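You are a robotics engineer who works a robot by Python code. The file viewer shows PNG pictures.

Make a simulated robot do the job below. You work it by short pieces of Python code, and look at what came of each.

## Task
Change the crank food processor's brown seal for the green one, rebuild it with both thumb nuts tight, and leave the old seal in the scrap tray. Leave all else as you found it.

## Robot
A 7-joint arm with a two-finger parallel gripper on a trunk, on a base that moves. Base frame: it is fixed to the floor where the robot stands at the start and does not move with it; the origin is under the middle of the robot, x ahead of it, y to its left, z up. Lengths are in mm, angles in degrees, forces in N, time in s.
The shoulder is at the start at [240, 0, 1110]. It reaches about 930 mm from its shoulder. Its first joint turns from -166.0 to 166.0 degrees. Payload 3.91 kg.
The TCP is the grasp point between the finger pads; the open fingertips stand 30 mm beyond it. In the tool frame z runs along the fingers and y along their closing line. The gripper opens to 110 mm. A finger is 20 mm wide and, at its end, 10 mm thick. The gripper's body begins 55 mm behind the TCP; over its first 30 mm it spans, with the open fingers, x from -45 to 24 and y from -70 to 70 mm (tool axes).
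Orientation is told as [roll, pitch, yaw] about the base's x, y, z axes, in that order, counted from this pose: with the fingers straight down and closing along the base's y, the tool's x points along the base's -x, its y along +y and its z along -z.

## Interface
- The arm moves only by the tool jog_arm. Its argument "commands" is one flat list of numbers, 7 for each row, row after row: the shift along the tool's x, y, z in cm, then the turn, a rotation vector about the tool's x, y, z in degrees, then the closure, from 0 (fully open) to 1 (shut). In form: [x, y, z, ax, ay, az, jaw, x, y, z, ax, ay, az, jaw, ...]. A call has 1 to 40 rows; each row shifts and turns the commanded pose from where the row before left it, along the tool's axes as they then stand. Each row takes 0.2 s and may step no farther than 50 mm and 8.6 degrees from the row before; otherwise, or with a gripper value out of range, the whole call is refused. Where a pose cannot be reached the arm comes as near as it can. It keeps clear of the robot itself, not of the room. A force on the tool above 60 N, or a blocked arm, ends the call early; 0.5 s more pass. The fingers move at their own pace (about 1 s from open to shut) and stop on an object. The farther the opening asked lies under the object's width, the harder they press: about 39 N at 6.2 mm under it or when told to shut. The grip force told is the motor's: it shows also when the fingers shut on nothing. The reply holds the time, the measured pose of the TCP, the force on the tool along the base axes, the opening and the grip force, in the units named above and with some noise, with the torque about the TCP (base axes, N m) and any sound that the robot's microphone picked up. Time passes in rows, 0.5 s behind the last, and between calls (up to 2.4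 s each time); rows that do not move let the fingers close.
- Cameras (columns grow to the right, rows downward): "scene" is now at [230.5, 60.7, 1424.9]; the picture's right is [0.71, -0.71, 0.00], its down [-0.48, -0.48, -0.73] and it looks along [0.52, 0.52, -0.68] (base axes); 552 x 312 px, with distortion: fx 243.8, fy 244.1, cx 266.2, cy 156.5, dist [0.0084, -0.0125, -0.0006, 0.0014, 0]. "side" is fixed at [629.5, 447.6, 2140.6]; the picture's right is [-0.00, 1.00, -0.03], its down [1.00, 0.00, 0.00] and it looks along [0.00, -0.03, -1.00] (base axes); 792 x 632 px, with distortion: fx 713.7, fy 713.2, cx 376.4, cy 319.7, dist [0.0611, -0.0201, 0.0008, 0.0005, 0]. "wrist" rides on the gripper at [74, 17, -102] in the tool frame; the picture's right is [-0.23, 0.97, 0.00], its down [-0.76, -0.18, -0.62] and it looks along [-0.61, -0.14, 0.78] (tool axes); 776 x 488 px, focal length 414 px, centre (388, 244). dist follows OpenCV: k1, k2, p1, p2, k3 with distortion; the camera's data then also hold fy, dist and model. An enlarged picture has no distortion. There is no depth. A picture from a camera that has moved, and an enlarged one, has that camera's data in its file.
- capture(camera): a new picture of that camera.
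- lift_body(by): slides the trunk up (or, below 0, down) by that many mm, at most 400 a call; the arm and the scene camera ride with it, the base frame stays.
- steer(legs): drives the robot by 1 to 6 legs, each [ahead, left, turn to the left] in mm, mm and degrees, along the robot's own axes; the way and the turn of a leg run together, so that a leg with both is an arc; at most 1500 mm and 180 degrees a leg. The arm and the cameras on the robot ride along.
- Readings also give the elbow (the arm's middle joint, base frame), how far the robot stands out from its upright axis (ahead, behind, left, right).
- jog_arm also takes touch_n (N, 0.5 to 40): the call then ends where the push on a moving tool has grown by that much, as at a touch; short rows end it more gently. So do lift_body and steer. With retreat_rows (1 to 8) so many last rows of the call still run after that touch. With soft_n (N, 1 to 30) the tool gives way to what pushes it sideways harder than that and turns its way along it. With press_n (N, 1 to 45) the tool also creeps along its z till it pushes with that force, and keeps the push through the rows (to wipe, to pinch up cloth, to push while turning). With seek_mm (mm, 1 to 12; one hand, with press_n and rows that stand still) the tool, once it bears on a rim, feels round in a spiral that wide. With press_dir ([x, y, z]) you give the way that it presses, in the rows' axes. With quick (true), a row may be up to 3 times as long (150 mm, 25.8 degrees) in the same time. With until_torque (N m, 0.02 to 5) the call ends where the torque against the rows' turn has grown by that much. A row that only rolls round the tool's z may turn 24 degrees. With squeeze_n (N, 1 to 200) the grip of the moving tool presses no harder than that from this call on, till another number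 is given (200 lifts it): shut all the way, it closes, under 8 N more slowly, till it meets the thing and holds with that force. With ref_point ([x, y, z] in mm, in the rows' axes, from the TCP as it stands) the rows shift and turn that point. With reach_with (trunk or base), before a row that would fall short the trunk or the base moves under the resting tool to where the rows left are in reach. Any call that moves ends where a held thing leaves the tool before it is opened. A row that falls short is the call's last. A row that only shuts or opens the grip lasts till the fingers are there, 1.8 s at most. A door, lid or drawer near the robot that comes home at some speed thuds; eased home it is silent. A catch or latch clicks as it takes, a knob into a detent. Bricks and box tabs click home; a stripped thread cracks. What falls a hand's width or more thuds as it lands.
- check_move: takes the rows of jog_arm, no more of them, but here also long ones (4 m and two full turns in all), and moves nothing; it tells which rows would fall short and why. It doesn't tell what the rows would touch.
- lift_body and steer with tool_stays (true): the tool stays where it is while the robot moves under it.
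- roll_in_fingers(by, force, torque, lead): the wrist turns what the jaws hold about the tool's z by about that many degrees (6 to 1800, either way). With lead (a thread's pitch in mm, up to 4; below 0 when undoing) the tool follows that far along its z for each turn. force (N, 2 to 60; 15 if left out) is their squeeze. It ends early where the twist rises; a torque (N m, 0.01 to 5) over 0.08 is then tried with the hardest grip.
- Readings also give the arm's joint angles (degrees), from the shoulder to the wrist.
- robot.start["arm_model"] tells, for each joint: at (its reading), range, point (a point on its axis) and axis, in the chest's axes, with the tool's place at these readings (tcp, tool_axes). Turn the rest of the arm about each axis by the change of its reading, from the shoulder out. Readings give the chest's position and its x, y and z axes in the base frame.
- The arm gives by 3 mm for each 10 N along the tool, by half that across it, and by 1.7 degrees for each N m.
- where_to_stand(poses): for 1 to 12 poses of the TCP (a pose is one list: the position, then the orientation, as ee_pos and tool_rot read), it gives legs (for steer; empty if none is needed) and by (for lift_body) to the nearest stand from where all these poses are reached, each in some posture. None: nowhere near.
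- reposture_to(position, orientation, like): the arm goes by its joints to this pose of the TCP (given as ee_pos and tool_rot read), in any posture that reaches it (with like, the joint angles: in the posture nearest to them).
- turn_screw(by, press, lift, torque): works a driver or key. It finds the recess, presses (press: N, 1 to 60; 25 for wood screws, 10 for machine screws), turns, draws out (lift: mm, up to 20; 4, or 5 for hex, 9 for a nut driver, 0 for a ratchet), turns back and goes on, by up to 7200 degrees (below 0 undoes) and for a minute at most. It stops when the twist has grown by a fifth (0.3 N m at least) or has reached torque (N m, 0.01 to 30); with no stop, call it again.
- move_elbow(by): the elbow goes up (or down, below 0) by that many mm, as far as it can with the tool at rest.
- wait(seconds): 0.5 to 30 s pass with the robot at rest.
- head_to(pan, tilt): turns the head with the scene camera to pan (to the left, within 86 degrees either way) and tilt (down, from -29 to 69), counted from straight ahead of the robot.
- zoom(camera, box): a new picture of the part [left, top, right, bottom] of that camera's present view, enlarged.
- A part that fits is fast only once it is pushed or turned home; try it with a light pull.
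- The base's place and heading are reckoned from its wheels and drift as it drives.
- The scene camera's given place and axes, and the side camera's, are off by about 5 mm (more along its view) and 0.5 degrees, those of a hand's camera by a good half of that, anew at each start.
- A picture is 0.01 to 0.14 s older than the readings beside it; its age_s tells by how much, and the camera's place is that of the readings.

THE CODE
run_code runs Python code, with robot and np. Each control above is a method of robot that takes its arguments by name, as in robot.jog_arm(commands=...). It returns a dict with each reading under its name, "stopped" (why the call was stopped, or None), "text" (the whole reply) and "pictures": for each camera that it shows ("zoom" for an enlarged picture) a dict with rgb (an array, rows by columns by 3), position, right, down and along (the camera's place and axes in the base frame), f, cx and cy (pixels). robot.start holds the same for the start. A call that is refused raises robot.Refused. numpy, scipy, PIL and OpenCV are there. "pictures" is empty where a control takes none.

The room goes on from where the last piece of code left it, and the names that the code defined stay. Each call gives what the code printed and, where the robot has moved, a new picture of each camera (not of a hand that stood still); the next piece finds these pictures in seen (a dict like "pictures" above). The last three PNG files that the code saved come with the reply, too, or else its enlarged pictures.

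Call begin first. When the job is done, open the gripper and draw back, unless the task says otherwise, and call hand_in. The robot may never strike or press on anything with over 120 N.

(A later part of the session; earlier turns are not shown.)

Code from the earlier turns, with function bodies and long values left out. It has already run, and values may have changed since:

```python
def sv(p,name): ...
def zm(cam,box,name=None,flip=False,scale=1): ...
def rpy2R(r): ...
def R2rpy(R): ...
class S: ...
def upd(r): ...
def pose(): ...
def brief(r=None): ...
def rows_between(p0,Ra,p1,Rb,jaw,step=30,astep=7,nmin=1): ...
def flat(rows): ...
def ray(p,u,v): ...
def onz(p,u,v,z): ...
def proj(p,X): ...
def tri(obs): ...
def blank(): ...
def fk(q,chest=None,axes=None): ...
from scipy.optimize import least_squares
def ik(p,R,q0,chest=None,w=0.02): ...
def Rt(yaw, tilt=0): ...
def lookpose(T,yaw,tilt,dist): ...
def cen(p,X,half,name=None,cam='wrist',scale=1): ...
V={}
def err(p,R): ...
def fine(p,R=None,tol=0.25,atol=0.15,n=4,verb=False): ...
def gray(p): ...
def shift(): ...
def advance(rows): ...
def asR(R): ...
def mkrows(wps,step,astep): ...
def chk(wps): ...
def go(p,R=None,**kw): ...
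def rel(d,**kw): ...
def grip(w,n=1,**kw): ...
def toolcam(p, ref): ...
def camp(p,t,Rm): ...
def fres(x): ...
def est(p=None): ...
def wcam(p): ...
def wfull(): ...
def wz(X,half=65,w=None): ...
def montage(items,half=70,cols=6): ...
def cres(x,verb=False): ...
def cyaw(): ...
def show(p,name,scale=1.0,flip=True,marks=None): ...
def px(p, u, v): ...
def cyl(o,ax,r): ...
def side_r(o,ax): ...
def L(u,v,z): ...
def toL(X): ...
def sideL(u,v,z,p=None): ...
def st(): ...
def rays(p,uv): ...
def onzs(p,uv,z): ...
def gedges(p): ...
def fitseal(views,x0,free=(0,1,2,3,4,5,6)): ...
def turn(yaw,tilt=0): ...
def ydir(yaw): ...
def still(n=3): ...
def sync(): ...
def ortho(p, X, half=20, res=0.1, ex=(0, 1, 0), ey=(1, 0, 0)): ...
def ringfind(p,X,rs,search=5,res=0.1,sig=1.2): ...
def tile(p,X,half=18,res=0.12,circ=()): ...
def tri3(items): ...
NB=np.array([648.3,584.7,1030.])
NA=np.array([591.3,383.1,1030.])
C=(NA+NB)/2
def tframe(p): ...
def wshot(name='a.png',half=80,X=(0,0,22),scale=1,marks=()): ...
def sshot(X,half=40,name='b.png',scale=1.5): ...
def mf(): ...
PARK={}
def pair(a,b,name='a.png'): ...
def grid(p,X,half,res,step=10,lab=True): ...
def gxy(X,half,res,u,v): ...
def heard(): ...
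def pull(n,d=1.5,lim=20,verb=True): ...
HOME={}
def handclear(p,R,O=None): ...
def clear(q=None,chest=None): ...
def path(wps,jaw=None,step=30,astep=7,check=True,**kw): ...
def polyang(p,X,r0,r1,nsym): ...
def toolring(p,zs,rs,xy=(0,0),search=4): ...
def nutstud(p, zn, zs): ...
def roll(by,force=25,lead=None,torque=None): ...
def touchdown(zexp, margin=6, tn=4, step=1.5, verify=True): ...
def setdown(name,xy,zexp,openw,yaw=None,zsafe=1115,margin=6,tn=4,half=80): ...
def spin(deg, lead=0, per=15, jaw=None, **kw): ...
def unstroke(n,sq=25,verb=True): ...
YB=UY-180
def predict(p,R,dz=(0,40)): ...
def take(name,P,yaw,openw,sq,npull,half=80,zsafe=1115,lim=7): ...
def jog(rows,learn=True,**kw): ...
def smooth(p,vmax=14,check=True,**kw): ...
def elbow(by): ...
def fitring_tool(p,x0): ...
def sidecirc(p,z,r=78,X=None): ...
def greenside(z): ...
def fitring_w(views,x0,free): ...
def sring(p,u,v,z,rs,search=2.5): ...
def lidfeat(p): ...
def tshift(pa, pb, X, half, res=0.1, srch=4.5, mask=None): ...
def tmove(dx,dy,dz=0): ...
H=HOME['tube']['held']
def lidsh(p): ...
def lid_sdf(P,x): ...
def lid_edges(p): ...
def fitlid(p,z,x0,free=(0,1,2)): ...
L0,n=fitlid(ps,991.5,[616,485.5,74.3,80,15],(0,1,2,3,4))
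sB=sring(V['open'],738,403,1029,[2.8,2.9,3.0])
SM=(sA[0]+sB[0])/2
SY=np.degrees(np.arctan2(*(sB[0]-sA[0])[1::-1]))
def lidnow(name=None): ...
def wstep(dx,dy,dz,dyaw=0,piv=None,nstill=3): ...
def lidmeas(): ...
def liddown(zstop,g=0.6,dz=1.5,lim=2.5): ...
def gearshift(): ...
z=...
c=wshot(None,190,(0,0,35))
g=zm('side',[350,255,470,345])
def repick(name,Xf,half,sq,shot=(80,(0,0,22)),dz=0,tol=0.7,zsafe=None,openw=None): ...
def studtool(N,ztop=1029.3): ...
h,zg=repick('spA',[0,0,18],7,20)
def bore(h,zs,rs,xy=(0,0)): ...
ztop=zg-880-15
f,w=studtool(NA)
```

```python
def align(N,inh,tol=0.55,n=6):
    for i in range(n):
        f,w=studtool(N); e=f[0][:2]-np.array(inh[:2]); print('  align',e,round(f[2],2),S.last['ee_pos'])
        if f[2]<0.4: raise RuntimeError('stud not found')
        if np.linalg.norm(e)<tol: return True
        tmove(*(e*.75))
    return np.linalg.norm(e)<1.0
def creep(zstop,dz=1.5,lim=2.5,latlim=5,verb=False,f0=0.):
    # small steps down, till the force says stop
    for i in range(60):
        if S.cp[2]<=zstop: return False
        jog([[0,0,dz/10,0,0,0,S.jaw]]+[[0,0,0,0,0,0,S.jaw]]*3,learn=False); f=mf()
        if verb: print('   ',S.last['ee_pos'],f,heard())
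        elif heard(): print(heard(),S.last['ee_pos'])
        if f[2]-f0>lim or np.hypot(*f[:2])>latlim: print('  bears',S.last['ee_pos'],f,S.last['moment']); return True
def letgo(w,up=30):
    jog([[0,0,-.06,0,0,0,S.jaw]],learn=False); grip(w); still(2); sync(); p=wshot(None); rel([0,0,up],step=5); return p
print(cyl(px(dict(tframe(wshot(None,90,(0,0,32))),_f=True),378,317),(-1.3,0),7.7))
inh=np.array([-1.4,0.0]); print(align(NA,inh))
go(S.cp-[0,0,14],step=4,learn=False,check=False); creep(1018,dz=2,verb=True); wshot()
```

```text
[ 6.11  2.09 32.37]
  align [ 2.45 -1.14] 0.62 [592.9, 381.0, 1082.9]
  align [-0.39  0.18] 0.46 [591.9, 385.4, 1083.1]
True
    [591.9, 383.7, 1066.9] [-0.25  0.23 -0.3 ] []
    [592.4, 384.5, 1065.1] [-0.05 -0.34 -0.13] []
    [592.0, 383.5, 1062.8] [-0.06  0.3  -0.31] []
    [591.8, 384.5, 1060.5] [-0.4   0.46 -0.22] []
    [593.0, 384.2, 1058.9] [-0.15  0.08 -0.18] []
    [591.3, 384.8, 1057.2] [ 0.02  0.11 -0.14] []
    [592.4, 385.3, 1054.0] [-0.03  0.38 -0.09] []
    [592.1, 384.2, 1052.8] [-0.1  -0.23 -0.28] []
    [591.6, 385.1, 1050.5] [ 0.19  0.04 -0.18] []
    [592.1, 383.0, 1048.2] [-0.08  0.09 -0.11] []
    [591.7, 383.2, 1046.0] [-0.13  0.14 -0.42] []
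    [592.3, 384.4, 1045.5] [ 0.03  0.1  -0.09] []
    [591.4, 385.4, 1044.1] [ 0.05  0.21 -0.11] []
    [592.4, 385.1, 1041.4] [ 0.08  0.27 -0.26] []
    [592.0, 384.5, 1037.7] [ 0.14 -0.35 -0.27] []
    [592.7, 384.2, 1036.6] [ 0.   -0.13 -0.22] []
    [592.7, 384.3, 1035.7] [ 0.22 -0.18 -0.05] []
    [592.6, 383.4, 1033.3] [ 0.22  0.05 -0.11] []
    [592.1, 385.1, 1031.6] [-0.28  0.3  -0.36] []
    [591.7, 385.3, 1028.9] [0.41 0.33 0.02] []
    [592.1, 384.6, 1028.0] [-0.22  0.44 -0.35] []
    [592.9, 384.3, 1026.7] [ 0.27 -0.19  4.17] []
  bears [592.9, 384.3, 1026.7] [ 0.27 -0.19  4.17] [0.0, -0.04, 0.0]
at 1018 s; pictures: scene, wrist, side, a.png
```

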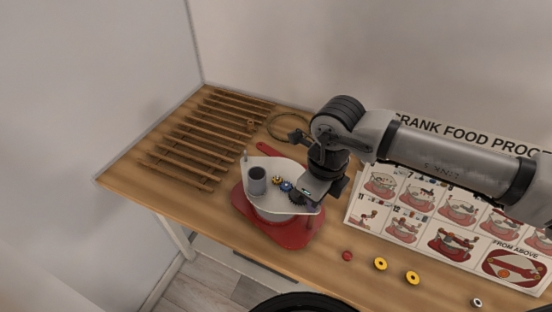

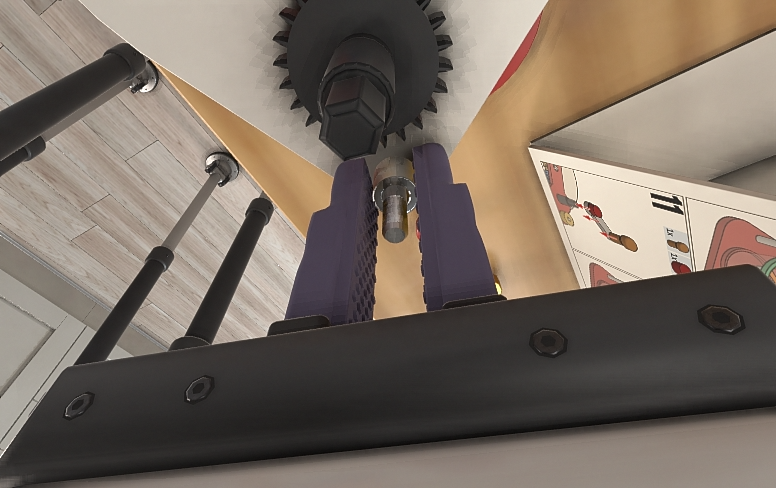

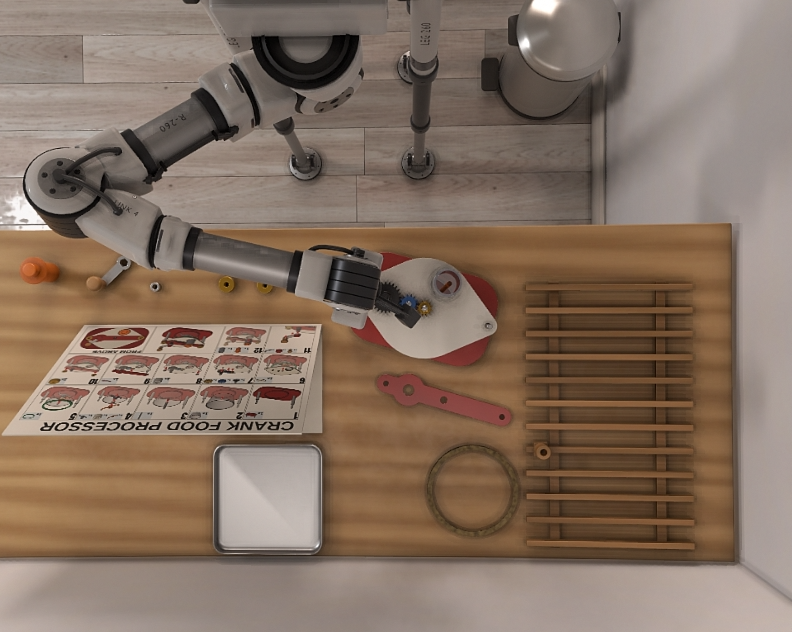

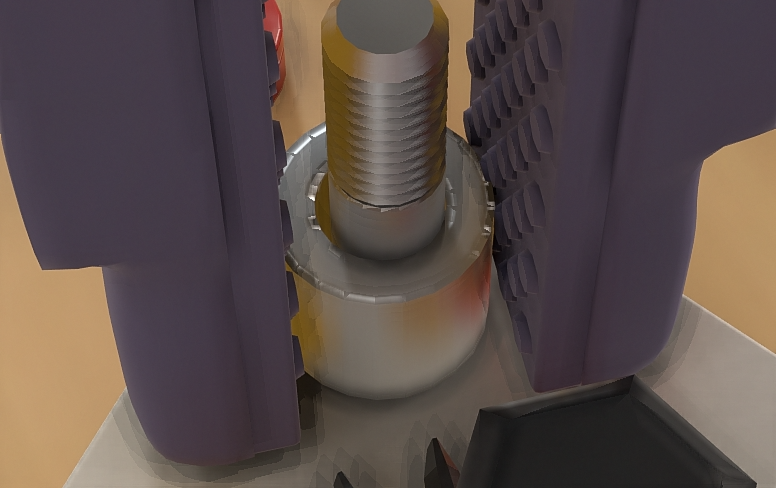

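```python
a=letgo(26,40); go([S.cp[0],S.cp[1],1100]); go([580,250,1100],Rt(-90))
h,zg=repick('spB',[0,0,19],7,20); ztop=zg-880-14.5; f=bore(h,[ztop],[4.6,4.7,4.8,4.9,5.0]); print(ztop,f); inh=f[1][:2]
go([S.cp[0],S.cp[1],1110]); path([([585,300,1110],Rt(YB)),([NB[0],NB[1],1110],Rt(YB))]); go([NB[0],NB[1],1029.3+ztop+14.5+20],step=6); still(2)
if align(NB,inh):
    go(S.cp-[0,0,14],step=4,learn=False,check=False); creep(1018,dz=2)
b=wshot(None); pair(a,b)
```

```text
pick offset (array([-0.5,  1.3]), 0.85) [580.8, 16.5, 914.6]
  pick offset (array([-0.1,  0. ]), 0.87) [581.2, 14.4, 915.6]
grip 15.3 [581.2, 14.4, 915.8] [-0.19  0.1   0.  ]
21.299999999999955 (21.299999999999955, array([-0.8, -0.1, 21.3]), 4.6, 0.834674704146387)
  align [0.06 1.82] 0.63 [647.5, 584.9, 1083.0]
  align [0.17 0.25] 0.51 [649.1, 585.5, 1083.5]
  bears [648.8, 585.4, 1027.4] [2.32 0.61 4.28] [-0.02, -0.05, -0.01]
at 1066 s; pictures: scene, wrist, side, a.png
```

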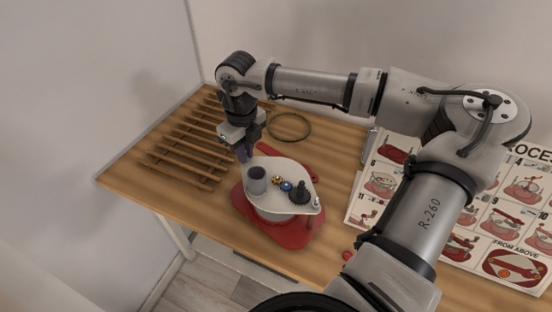

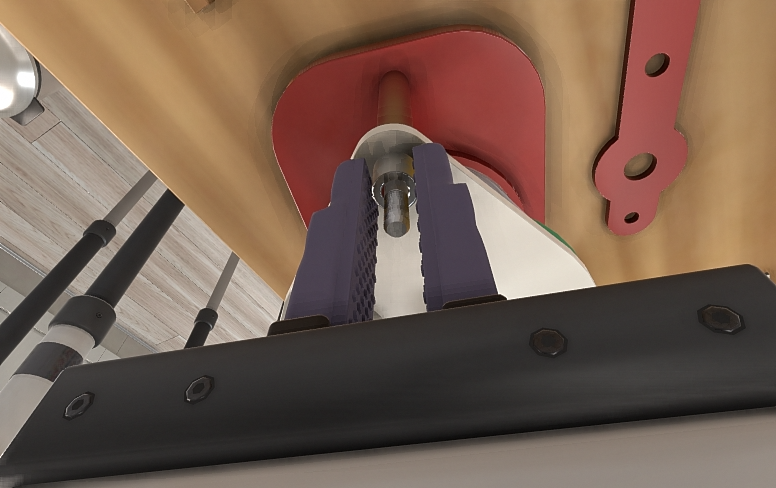

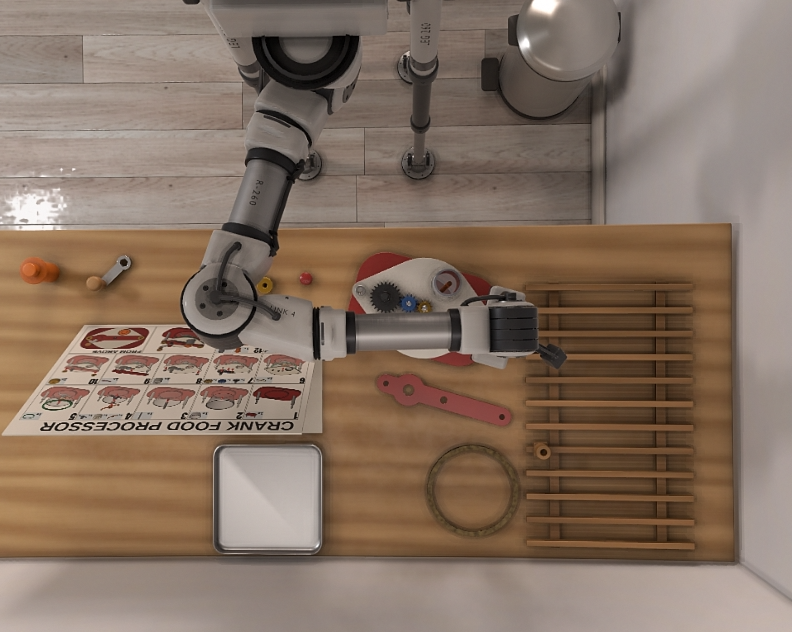

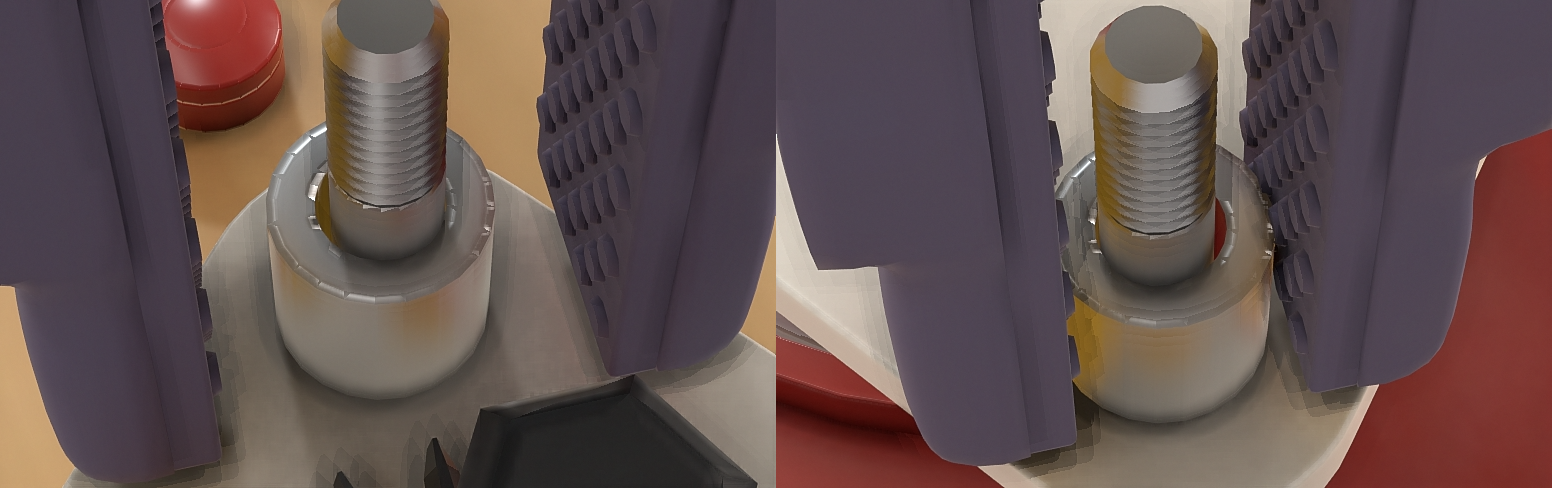

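```python
letgo(26,40); go([S.cp[0],S.cp[1],1110]); go([775,505,1110]); elbow(40)
h,zg=repick('bridge',[17,0,25.5],9,40,shot=(170,(0,0,22))); S.wt=1; print(clear())
HB=HOME['bridge']['held']; print('in hand vs first grip',tshift(HB,h,[17,0,25],9),tshift(HB,h,[-46,0,25],11))
go([S.cp[0],S.cp[1],1110],step=15); P=HOME['bridge']['p']; go([P[0],P[1],1110],Rt(YB),step=20); go([P[0],P[1],1088],step=5); still(2); st()
p=zm('side',[330,230,520,380],'a.png'); sshot(L(-50,0,1040),45,'b.png',1.4);
```

```text
elbow [592.6, 197.3, 1308.2] [775.7, 505.0, 1111.1] None [162, 197]
  pick offset (array([-0.3, -1.7]), 0.97) [776.1, 505.2, 910.6]
  pick offset (array([-0.4, -0.3]), 0.98) [774.9, 505.9, 910.4]
grip 31.1 [774.9, 506.0, 910.4] [-0.14  0.31  0.19]
[56, 85]
in hand vs first grip (array([0.5, 0.2]), 0.54) (array([1.2, 0.3]), 0.43)
t 1090.6 pos [616.1, 468.7, 1088.5] rot [-0.1, -0.2, -105.7] F [0.1, 1.1, -0.9] M [0.0, -0.01, 0.0] w 31.1 ff 38.5 stop None
   >> mean force: [0.11, 0.1, -1.04]
   >> joints allow a turn about the tool's z of: [170.0, -190.0]
   q [45.8, 108.7, -75.2, 128.0, -66.2, 89.8, 10.4] elbow [551.5, 111.8, 1282.5] clear card/proc [195, 106]
at 1091 s; pictures: scene, wrist, side, a.png, b.png
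```

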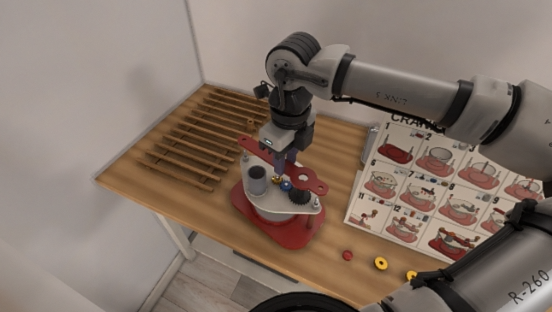

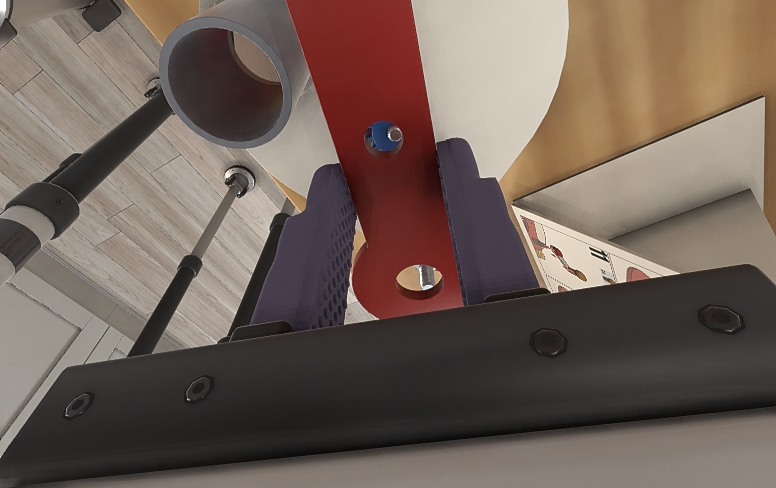

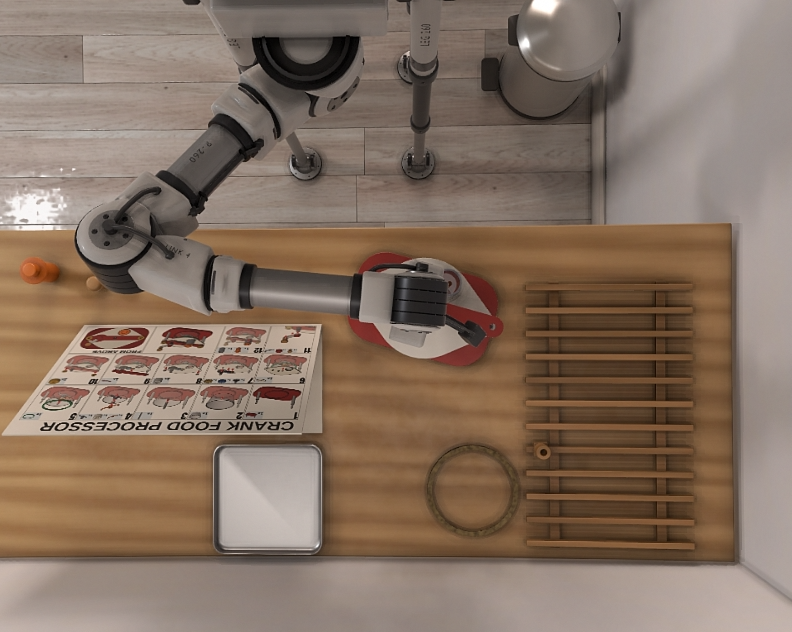

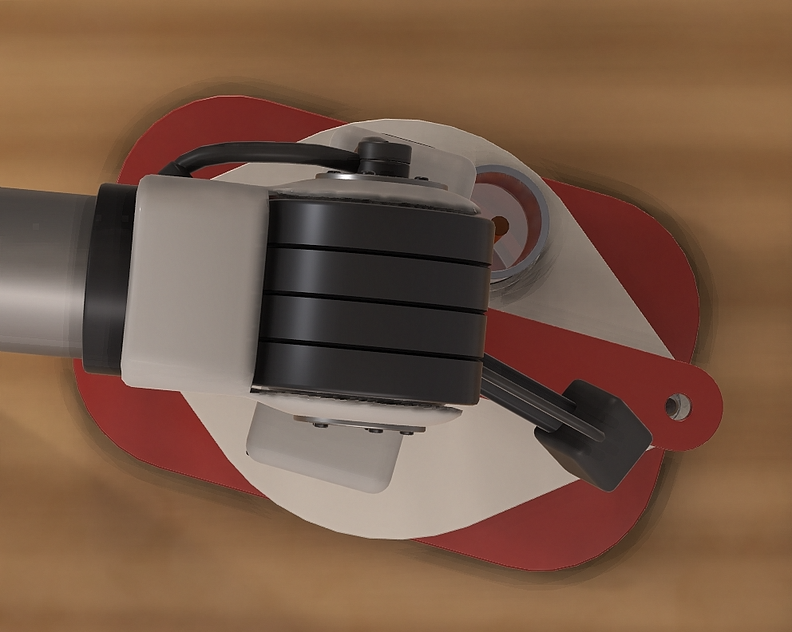

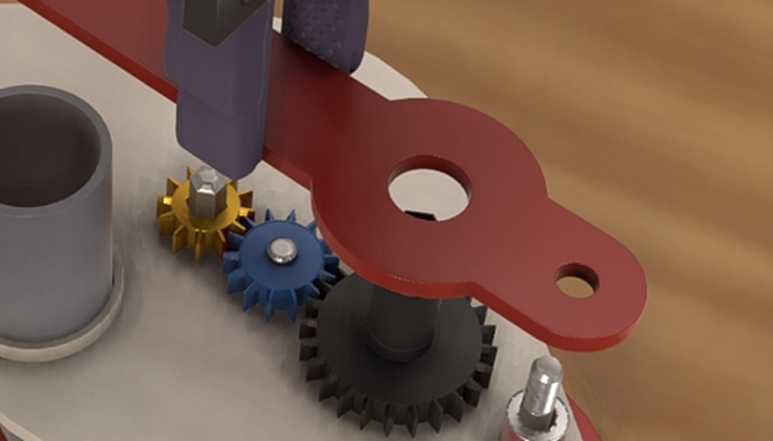

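```python
from scipy.ndimage import map_coordinates
def brmeas():
    p=zm('side',[420,275,520,355]); z=S.last['ee_pos'][2]-25.3
    f=ringfind(p,np.array([sB[0][0],sB[0][1],z]),[4.8,4.9,5.0],2.5)
    a=np.radians(SY); u_=np.array([np.cos(a),np.sin(a),0]); v_=np.array([-np.sin(a),np.cos(a),0]); im=p['rgb'].astype(np.float32); ch=im[...,1]
    us=np.arange(-66,-14,2.); vs=np.arange(12,18,.05); pts=[]
    for u in us:
        uv=proj(p,f[0]+u*u_+vs[:,None]*v_); g=map_coordinates(ch,[uv[:,1],uv[:,0]],order=1); t=(g[:10].mean()+g[-10:].mean())/2; k=np.argmax(g>t); pts.append(vs[k])
    s=least_squares(lambda x:x[0]+x[1]*us-np.array(pts),[15,0],loss='cauchy',f_scale=.1).x
    dyaw=-np.degrees(s[1]); c=f[0]-105*(u_+s[1]*v_)
    return (SM-c)[:2],dyaw,f[2],s[0]
print(brmeas())
for i in range(45):
    e,a,q,w_=brmeas(); f=mf(); z=S.last['ee_pos'][2]; print(S.last['ee_pos'],'e',e,round(a,2),round(q,2),'F',f,heard())
    if f[2]>1.5 or np.hypot(*f[:2])>5 or z<1030: break
    if q<0.45: e=e*0; a=0
    big=np.linalg.norm(e)>1.1 and i<4
    e=np.clip(e*.45,-1,1); wstep(e[0],e[1],0 if big else (-2.5 if z>1068 else -1.6),float(np.clip(a*.4,-.3,.3)),np.array([C[0],C[1],0]))
wshot('a.png',170,(-5,0,24)); sshot(L(0,0,1010),55,'b.png',1.5);
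```

```text
(array([-0.37,  0.56]), np.float64(-0.15243986371000745), 0.774745106952763, np.float64(16.12616236077011))
[616.1, 468.7, 1088.5] e [-0.37  0.56] -0.15 0.78 F [ 0.11  0.1  -1.04] []
[615.4, 468.4, 1087.1] e [ 0.15 -0.15] -0.14 0.78 F [-0.1   0.5  -1.23] []
[616.6, 468.1, 1084.2] e [-0.33  0.68] -0.18 0.79 F [ 0.11  0.3  -1.17] []
[615.1, 468.5, 1081.4] e [ 0.09 -0.13] -0.18 0.79 F [-0.24  0.56 -0.93] []
[616.1, 467.9, 1077.5] e [ 0.07 -0.32] -0.18 0.79 F [-0.01 -0.2  -1.25] []
[616.3, 468.3, 1075.7] e [-0.17 -0.27] 0.3 0.79 F [-0.36  0.14 -0.86] []
[616.6, 468.7, 1074.0] e [-0.43  0.32] 0.32 0.78 F [ 0.18 -0.1  -0.88] []
[616.1, 468.1, 1071.8] e [-0.29  0.16] -0.16 0.78 F [ 0.24 -0.12 -1.31] []
[616.0, 468.3, 1070.3] e [-0.33  0.28] -0.18 0.76 F [ 0.03  0.19 -1.21] []
[614.0, 468.2, 1066.5] e [0.66 0.55] -0.14 0.76 F [-0.19  0.25 -1.67] []
[616.2, 468.3, 1065.9] e [-0.36  0.26] -0.15 0.79 F [-0.08 -0.06 -0.97] []
[616.0, 468.8, 1063.3] e [-0.19 -0.23] -0.16 0.81 F [-0.05  0.19 -0.84] []
[614.3, 468.0, 1061.9] e [ 0.72 -0.06] 0.3 0.79 F [ 0.2   0.34 -0.88] []
[615.6, 468.7, 1060.5] e [-0.28 -0.66] 0.3 0.82 F [-0.07  0.25 -0.97] []
[615.4, 468.9, 1058.9] e [-0.21 -0.8 ] -0.23 0.85 F [ 0.3  -0.11 -1.23] []
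[613.5, 468.6, 1057.4] e [ 0.71 -0.13] -0.16 0.88 F [ 0.06 -0.51 -0.75] []
[614.3, 467.5, 1055.7] e [ 0.67 -0.22] -0.18 0.9 F [-0.1   0.03 -1.21] []
[615.2, 468.7, 1053.2] e [-0.5  -0.66] 0.28 0.92 F [ 0.04  0.08 -1.22] []
[615.6, 468.8, 1052.1] e [ 0.1  -0.23] 0.23 0.91 F [ 0.5  -0.24 -1.33] []
[615.9, 468.2, 1050.8] e [-0.19  0.5 ] 0.18 0.82 F [ 0.09  0.55 -1.02] []
[616.3, 467.2, 1050.0] e [-0.38  1.02] 0.13 0.71 F [-0.32 -0.07 -1.04] []
[615.6, 467.2, 1048.0] e [-0.04  0.93] -0.3 0.72 F [ 0.06  0.27 -1.14] []
[615.0, 468.8, 1045.4] e [ 0.43 -0.68] -0.26 0.77 F [ 0.25  0.18 -0.92] []
[614.9, 467.5, 1044.1] e [-0.22  0.62] -0.07 0.64 F [-0.34 -0.03 -0.81] []
[615.2, 467.9, 1041.9] e [0.66 0.02] -0.08 0.7 F [ 0.6  -0.32 -1.14] []
[614.8, 468.4, 1040.3] e [0.14 0.27] 0.02 0.64 F [ 1.16  0.67 -0.78] []
[614.0, 467.8, 1038.9] e [0.15 0.14] 0.09 0.6 F [ 0.57 -0.03 -1.01] []
[614.1, 468.5, 1037.0] e [-0.34 -1.29] 0.15 0.59 F [ 0.18 -0.2  -1.06] []
[615.3, 467.7, 1036.7] e [-0.29 -1.28] 0.12 0.57 F [ 0.07 -0.09 -0.21] []
[615.8, 467.1, 1036.4] e [ 0.28 -1.37] 0.11 0.57 F [1.09 2.02 3.53] []
at 1117 s; pictures: scene, wrist, side, a.png, b.png
```

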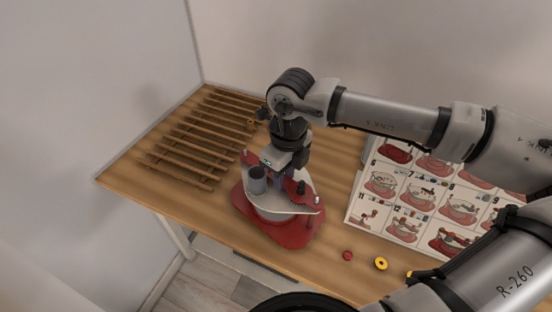

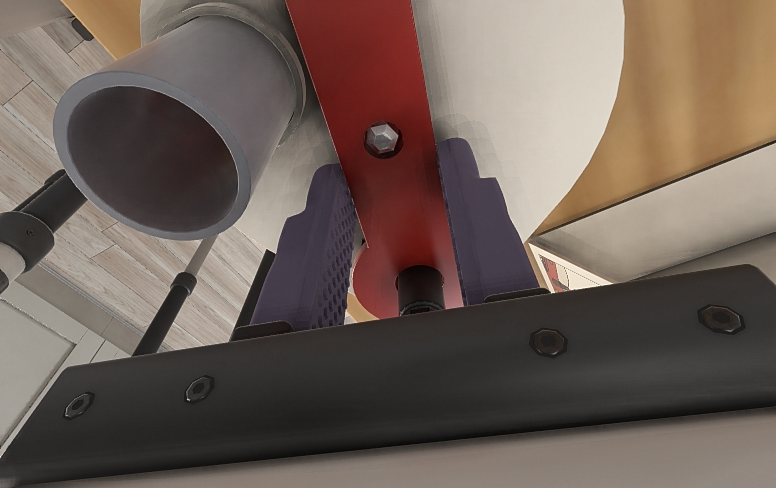

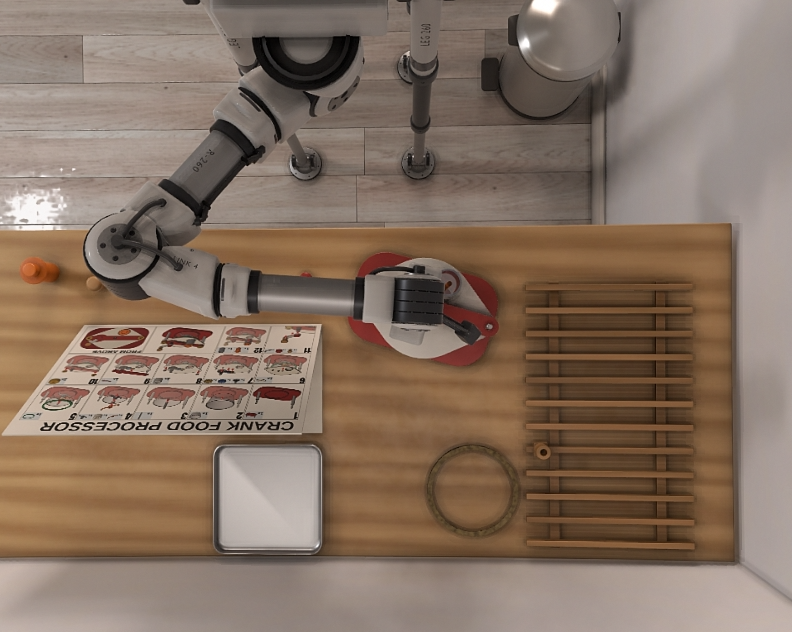

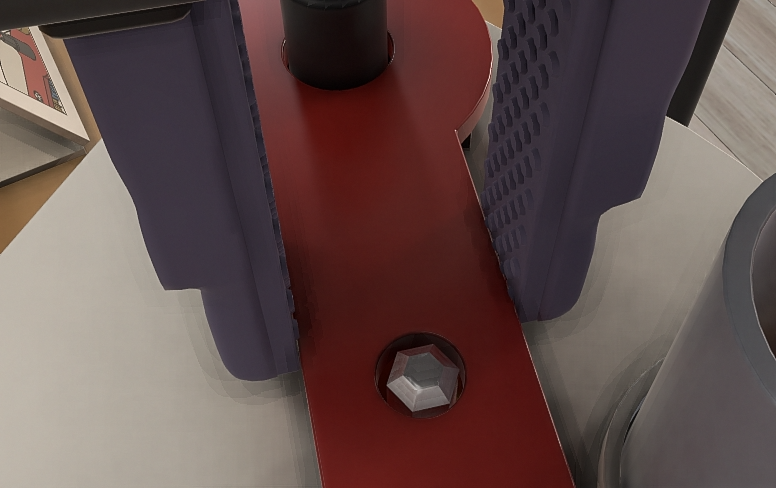

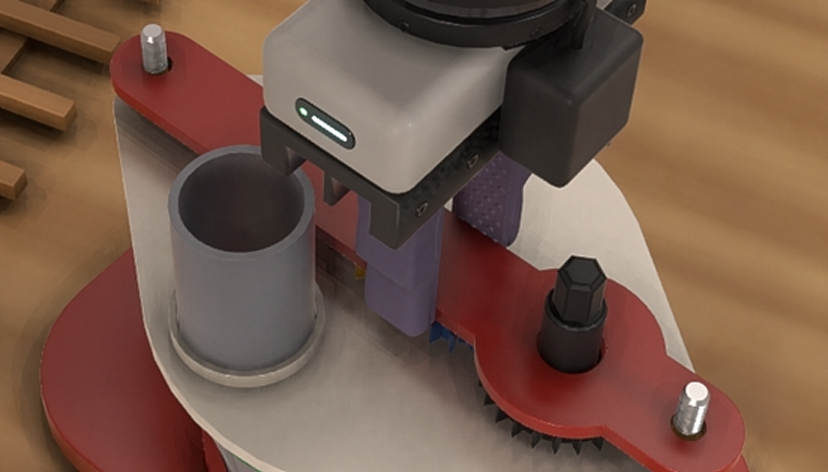

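```python
letgo(42,30); S.wt=0; go([S.cp[0],S.cp[1],1110]); go([585,300,1110],Rt(-90))
h,zg=repick('nutB',[0,0,20.5],9,30); ztop=20.5
f=bore(h,[ztop],[4.2,4.3,4.4,4.5]); f2=ringfind(tframe(h),np.array([0,0,ztop]),[13.3,13.5,13.7],3,sig=3); print(zg,f,f2); inh=f[1][:2]
go([S.cp[0],S.cp[1],1110]); path([([585,300,1110],Rt(-90)),([NB[0],NB[1],1110],Rt(-90))]); turn(40); go([NB[0],NB[1],1029.3+35+29],step=6); still(2)
a=wshot(None,90,(0,0,40))
if align(NB,inh,tol=.45):
    go(S.cp-[0,0,23],step=4,learn=False,check=False); creep(1044,dz=1.2,verb=True,latlim=4)
b=wshot(None); pair(a,b)
```

```text
pick offset (array([1. , 1.8]), 0.94) [574.3, 141.6, 916.1]
  pick offset (array([0.3, 0.5]), 0.94) [576.0, 141.7, 915.9]
grip 26.3 [576.0, 141.7, 915.8] [-0.14 -0.16  0.19]
915.8 (20.5, array([ 0.6,  0.2, 20.5]), 4.3, 0.8574182564088256) (array([ 0.8, -0.3, 20.5]), 13.3, 0.4539745162995895)
  align [-0.88 -0.53] 0.3 [648.4, 586.3, 1090.4]
Traceback (most recent call last):
  File "code81", line 7, in <module>
    if align(NB,inh,tol=.45):
       ~~~~~^^^^^^^^^^^^^^^^
  File "code77", line 5, in align
    if f[2]<0.4: raise RuntimeError('stud not found')
                 ^^^^^^^^^^^^^^^^^^^^^^^^^^^^^^^^^^^^
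RuntimeError: stud not found
at 1146 s; pictures: scene, wrist, side, 1741_zoom.png, 1752_zoom.png, 1754_zoom.png
```

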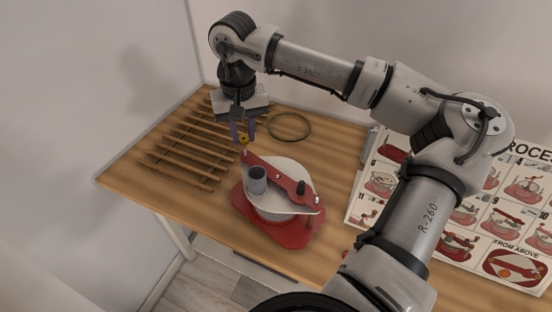

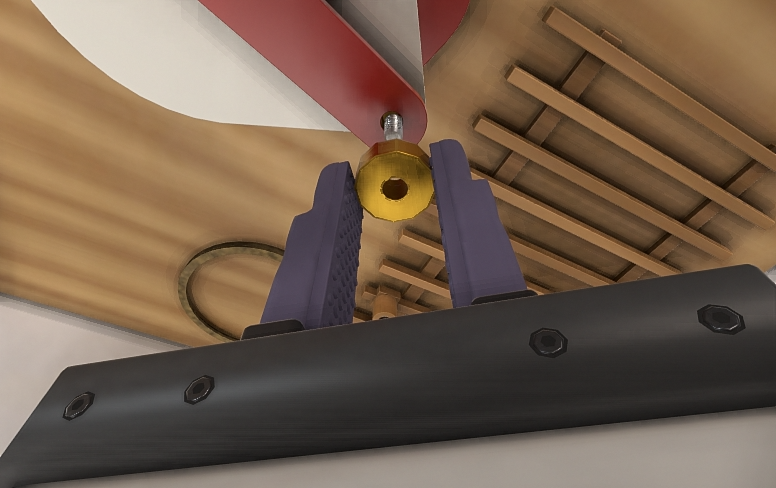

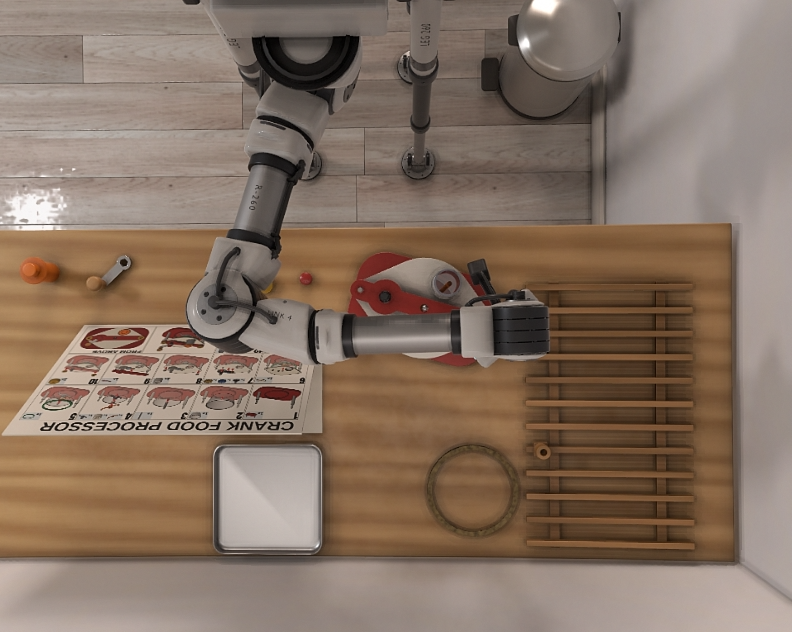

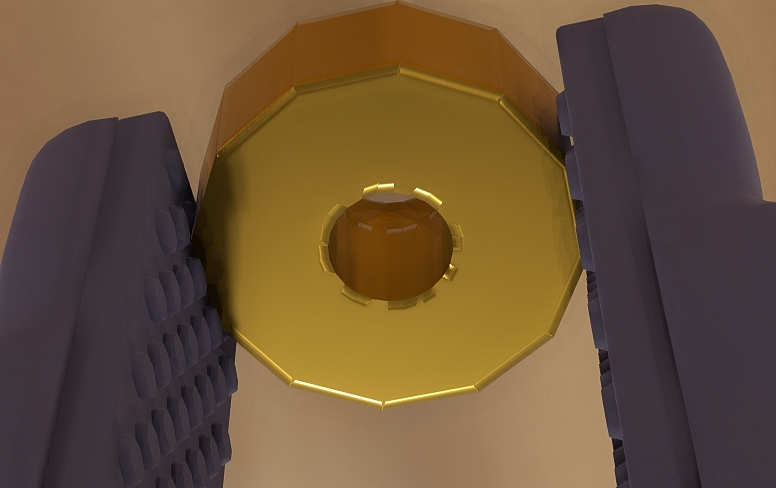

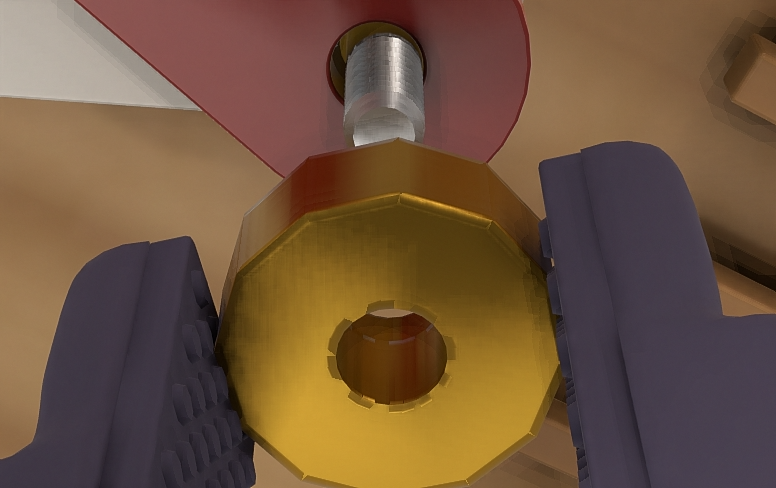

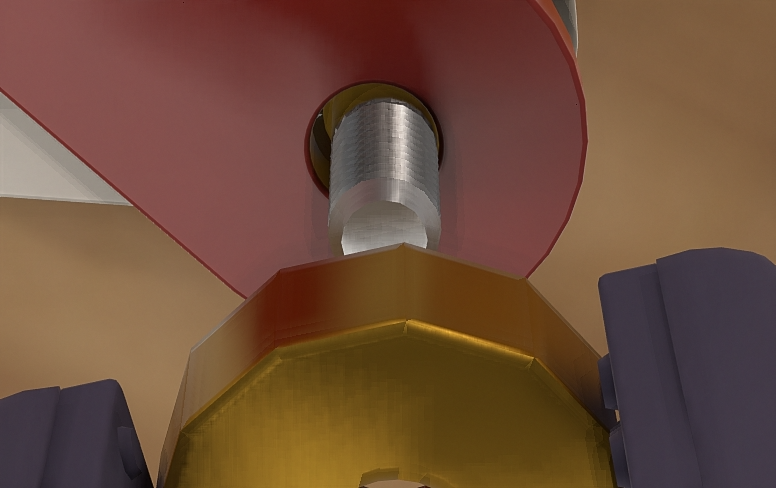

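```python
blank(); inh=np.array([0.6,0.0])
for d in (4,4,-2,2): rel([0,0,d],step=4)
print(S.cp,S.last['ee_pos']); still(2)
if align(NB,inh,tol=.45):
    go([S.cp[0],S.cp[1],1070],step=4,learn=False,check=False); creep(1044,dz=1.2,verb=True,latlim=4)
b=wshot('a.png')
```

```text
[ 648.47  585.17 1099.55] [649.8, 584.6, 1098.9]
  align [-0.74  0.68] 0.96 [649.9, 584.7, 1098.9]
  align [-0.54 -0.2 ] 0.96 [648.6, 585.2, 1099.5]
  align [-0.54 -0.2 ] 0.97 [648.6, 585.2, 1099.5]
  align [ 0.35 -0.06] 0.92 [650.2, 586.1, 1099.2]
    [648.8, 586.6, 1069.1] [-0.15  0.04 -0.28] []
    [649.5, 585.6, 1068.3] [ 0.24  0.05 -0.27] []
    [649.2, 585.6, 1066.7] [-0.65 -0.17 -0.24] []
    [650.0, 585.8, 1066.2] [-0.09 -0.05 -0.76] []
    [650.0, 585.8, 1065.7] [0.04 0.24 1.2 ] []
    [650.0, 585.8, 1065.7] [0.27 0.06 4.71] []
  bears [650.0, 585.8, 1065.7] [0.27 0.06 4.71] [0.0, 0.01, -0.03]
at 1158 s; pictures: scene, wrist, side, z.png, a.png
```

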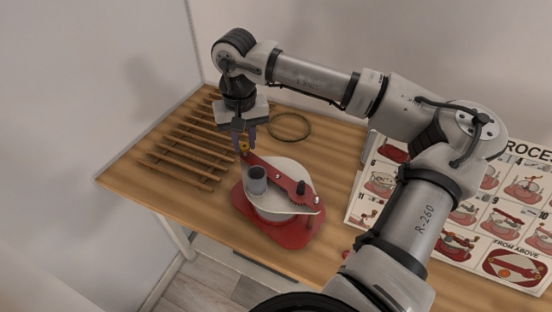

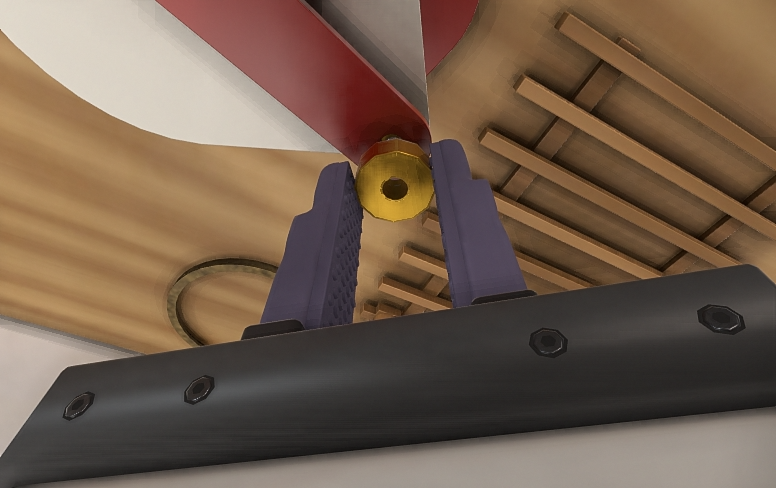

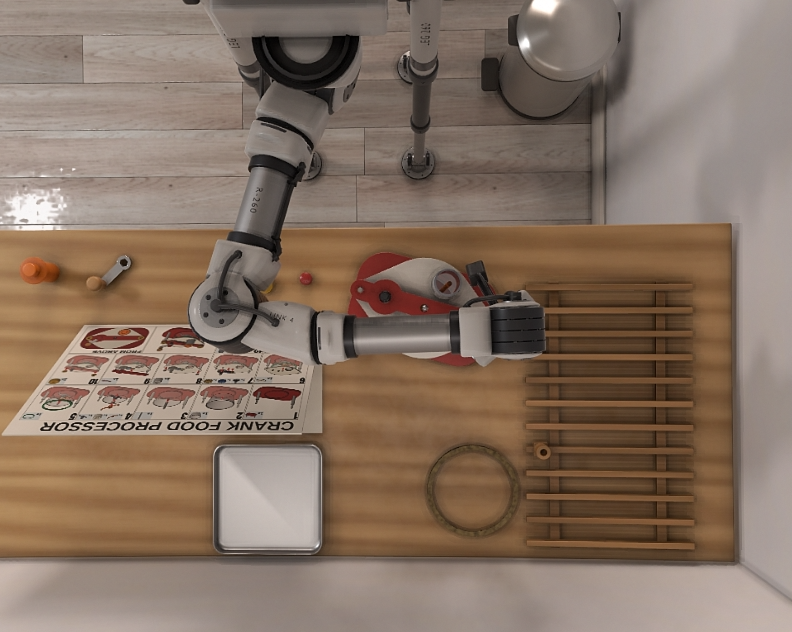

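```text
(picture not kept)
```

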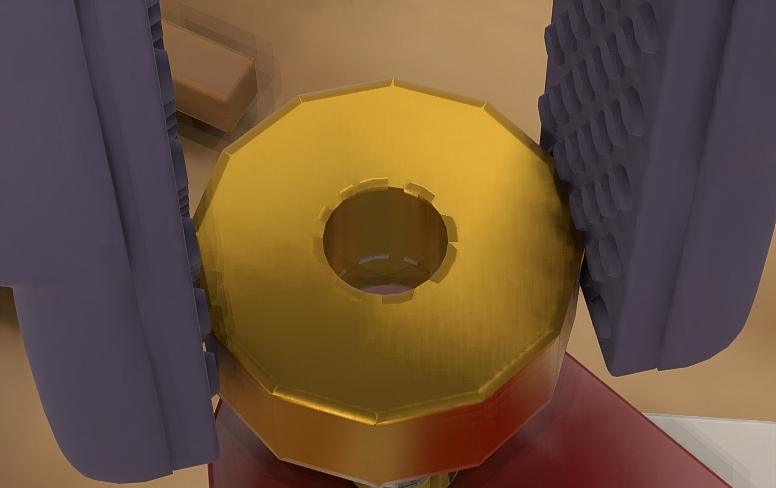

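```python
jog([[0,0,-.2,0,0,0,1]]+[[0,0,0,0,0,0,1]]*2,learn=False); brief()
sshot([NB[0],NB[1],1030],22,'b.png',1.6); p=wshot('a.png',65,(2,0,45))
```

```text
t 1158.5 pos [648.0, 586.0, 1064.8] rot [-0.1, 0.2, 40.2] F [0.3, -0.6, -0.6] M [0.0, 0.01, -0.01] w 26.3 ff 26.3 stop None
   >> mean force: [-0.23, -0.95, 0.21]
   >> joints allow a turn about the tool's z of: [300.0, -40.0]
at 1159 s; pictures: scene, wrist, side, b.png, a.png
```

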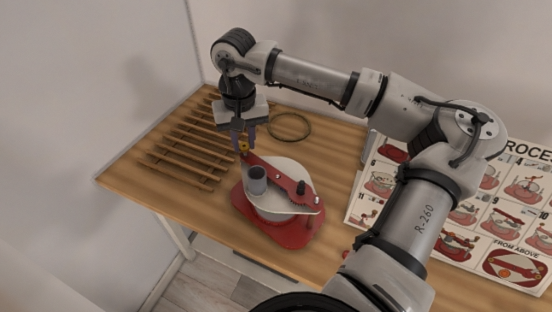

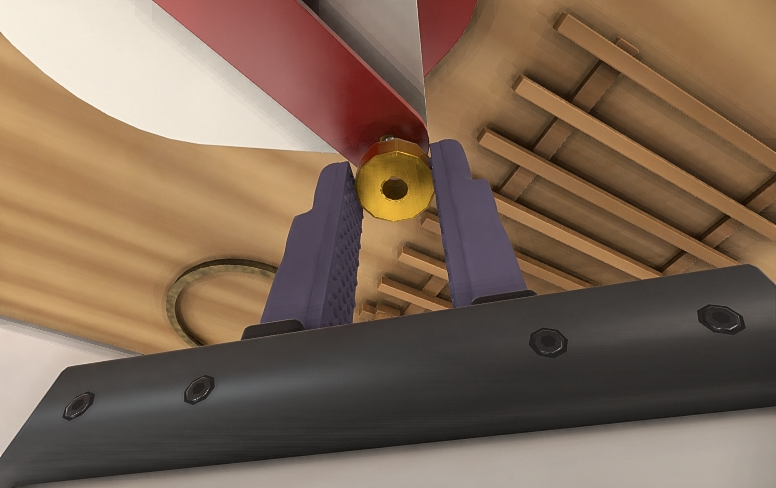

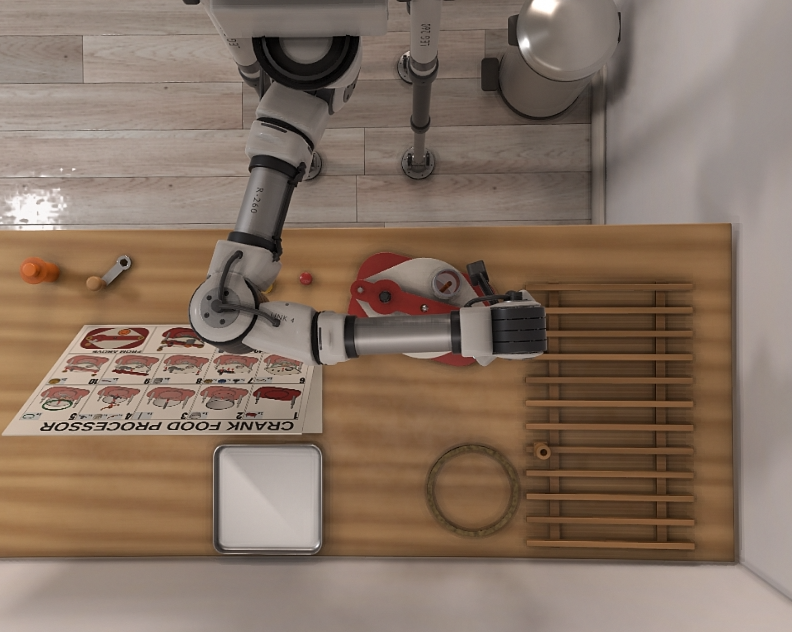

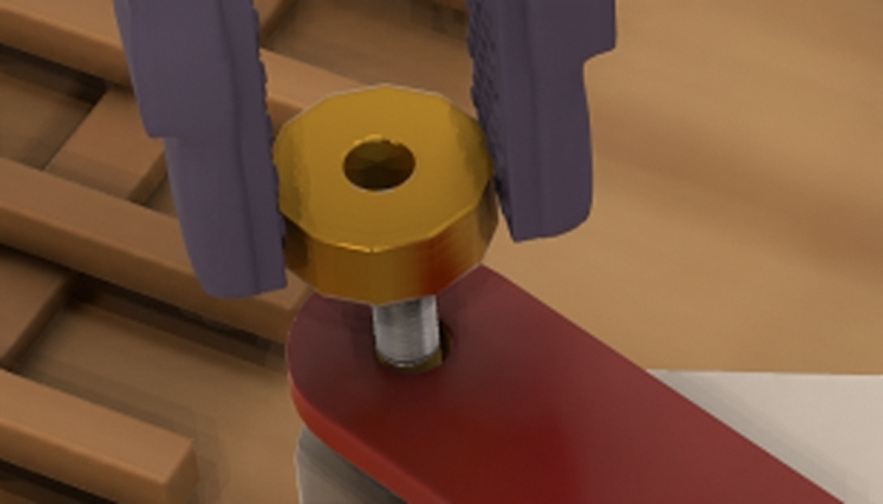

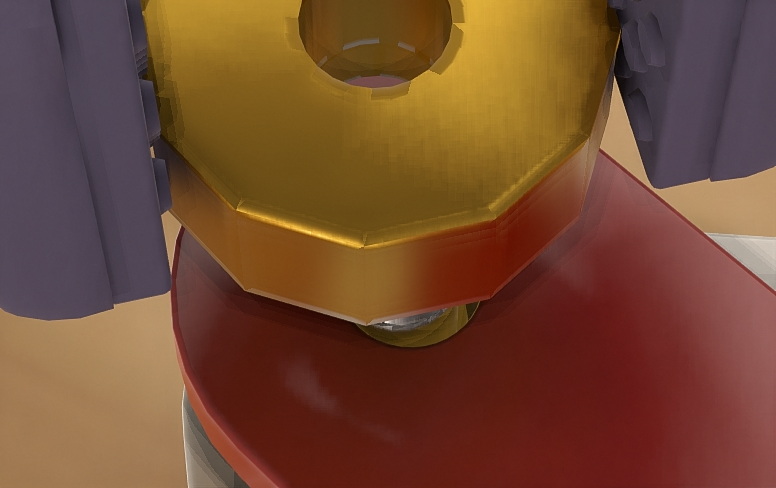

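```python
def creep(zstop,dz=1.5,lim=2.5,latlim=6,verb=False,f0=0.,give=0.12):
    f=np.zeros(3)
    for i in range(70):
        if S.cp[2]<=zstop: return False
        lat=np.clip(f[:2]*give,-.6,.6) if np.hypot(*f[:2])>1 else np.zeros(2)
        wstep(lat[0],lat[1],-dz); f=mf()
        if verb: print('   ',S.last['ee_pos'],f,heard())
        elif heard(): print(heard(),S.last['ee_pos'])
        if f[2]-f0>lim or np.hypot(*f[:2])>latlim: print('  bears',S.last['ee_pos'],f,S.last['moment']); return True
creep(1044,dz=1.2,verb=True,lim=3.5); wshot();
```

```text
[648.0, 586.0, 1064.8] [ 0.24 -0.26  2.59] []
    [648.0, 585.9, 1064.8] [-0.2   1.92  5.07] []
  bears [648.0, 585.9, 1064.8] [-0.2   1.92  5.07] [0.05, 0.04, 0.01]
at 1160 s; pictures: scene, wrist, side, a.png
```

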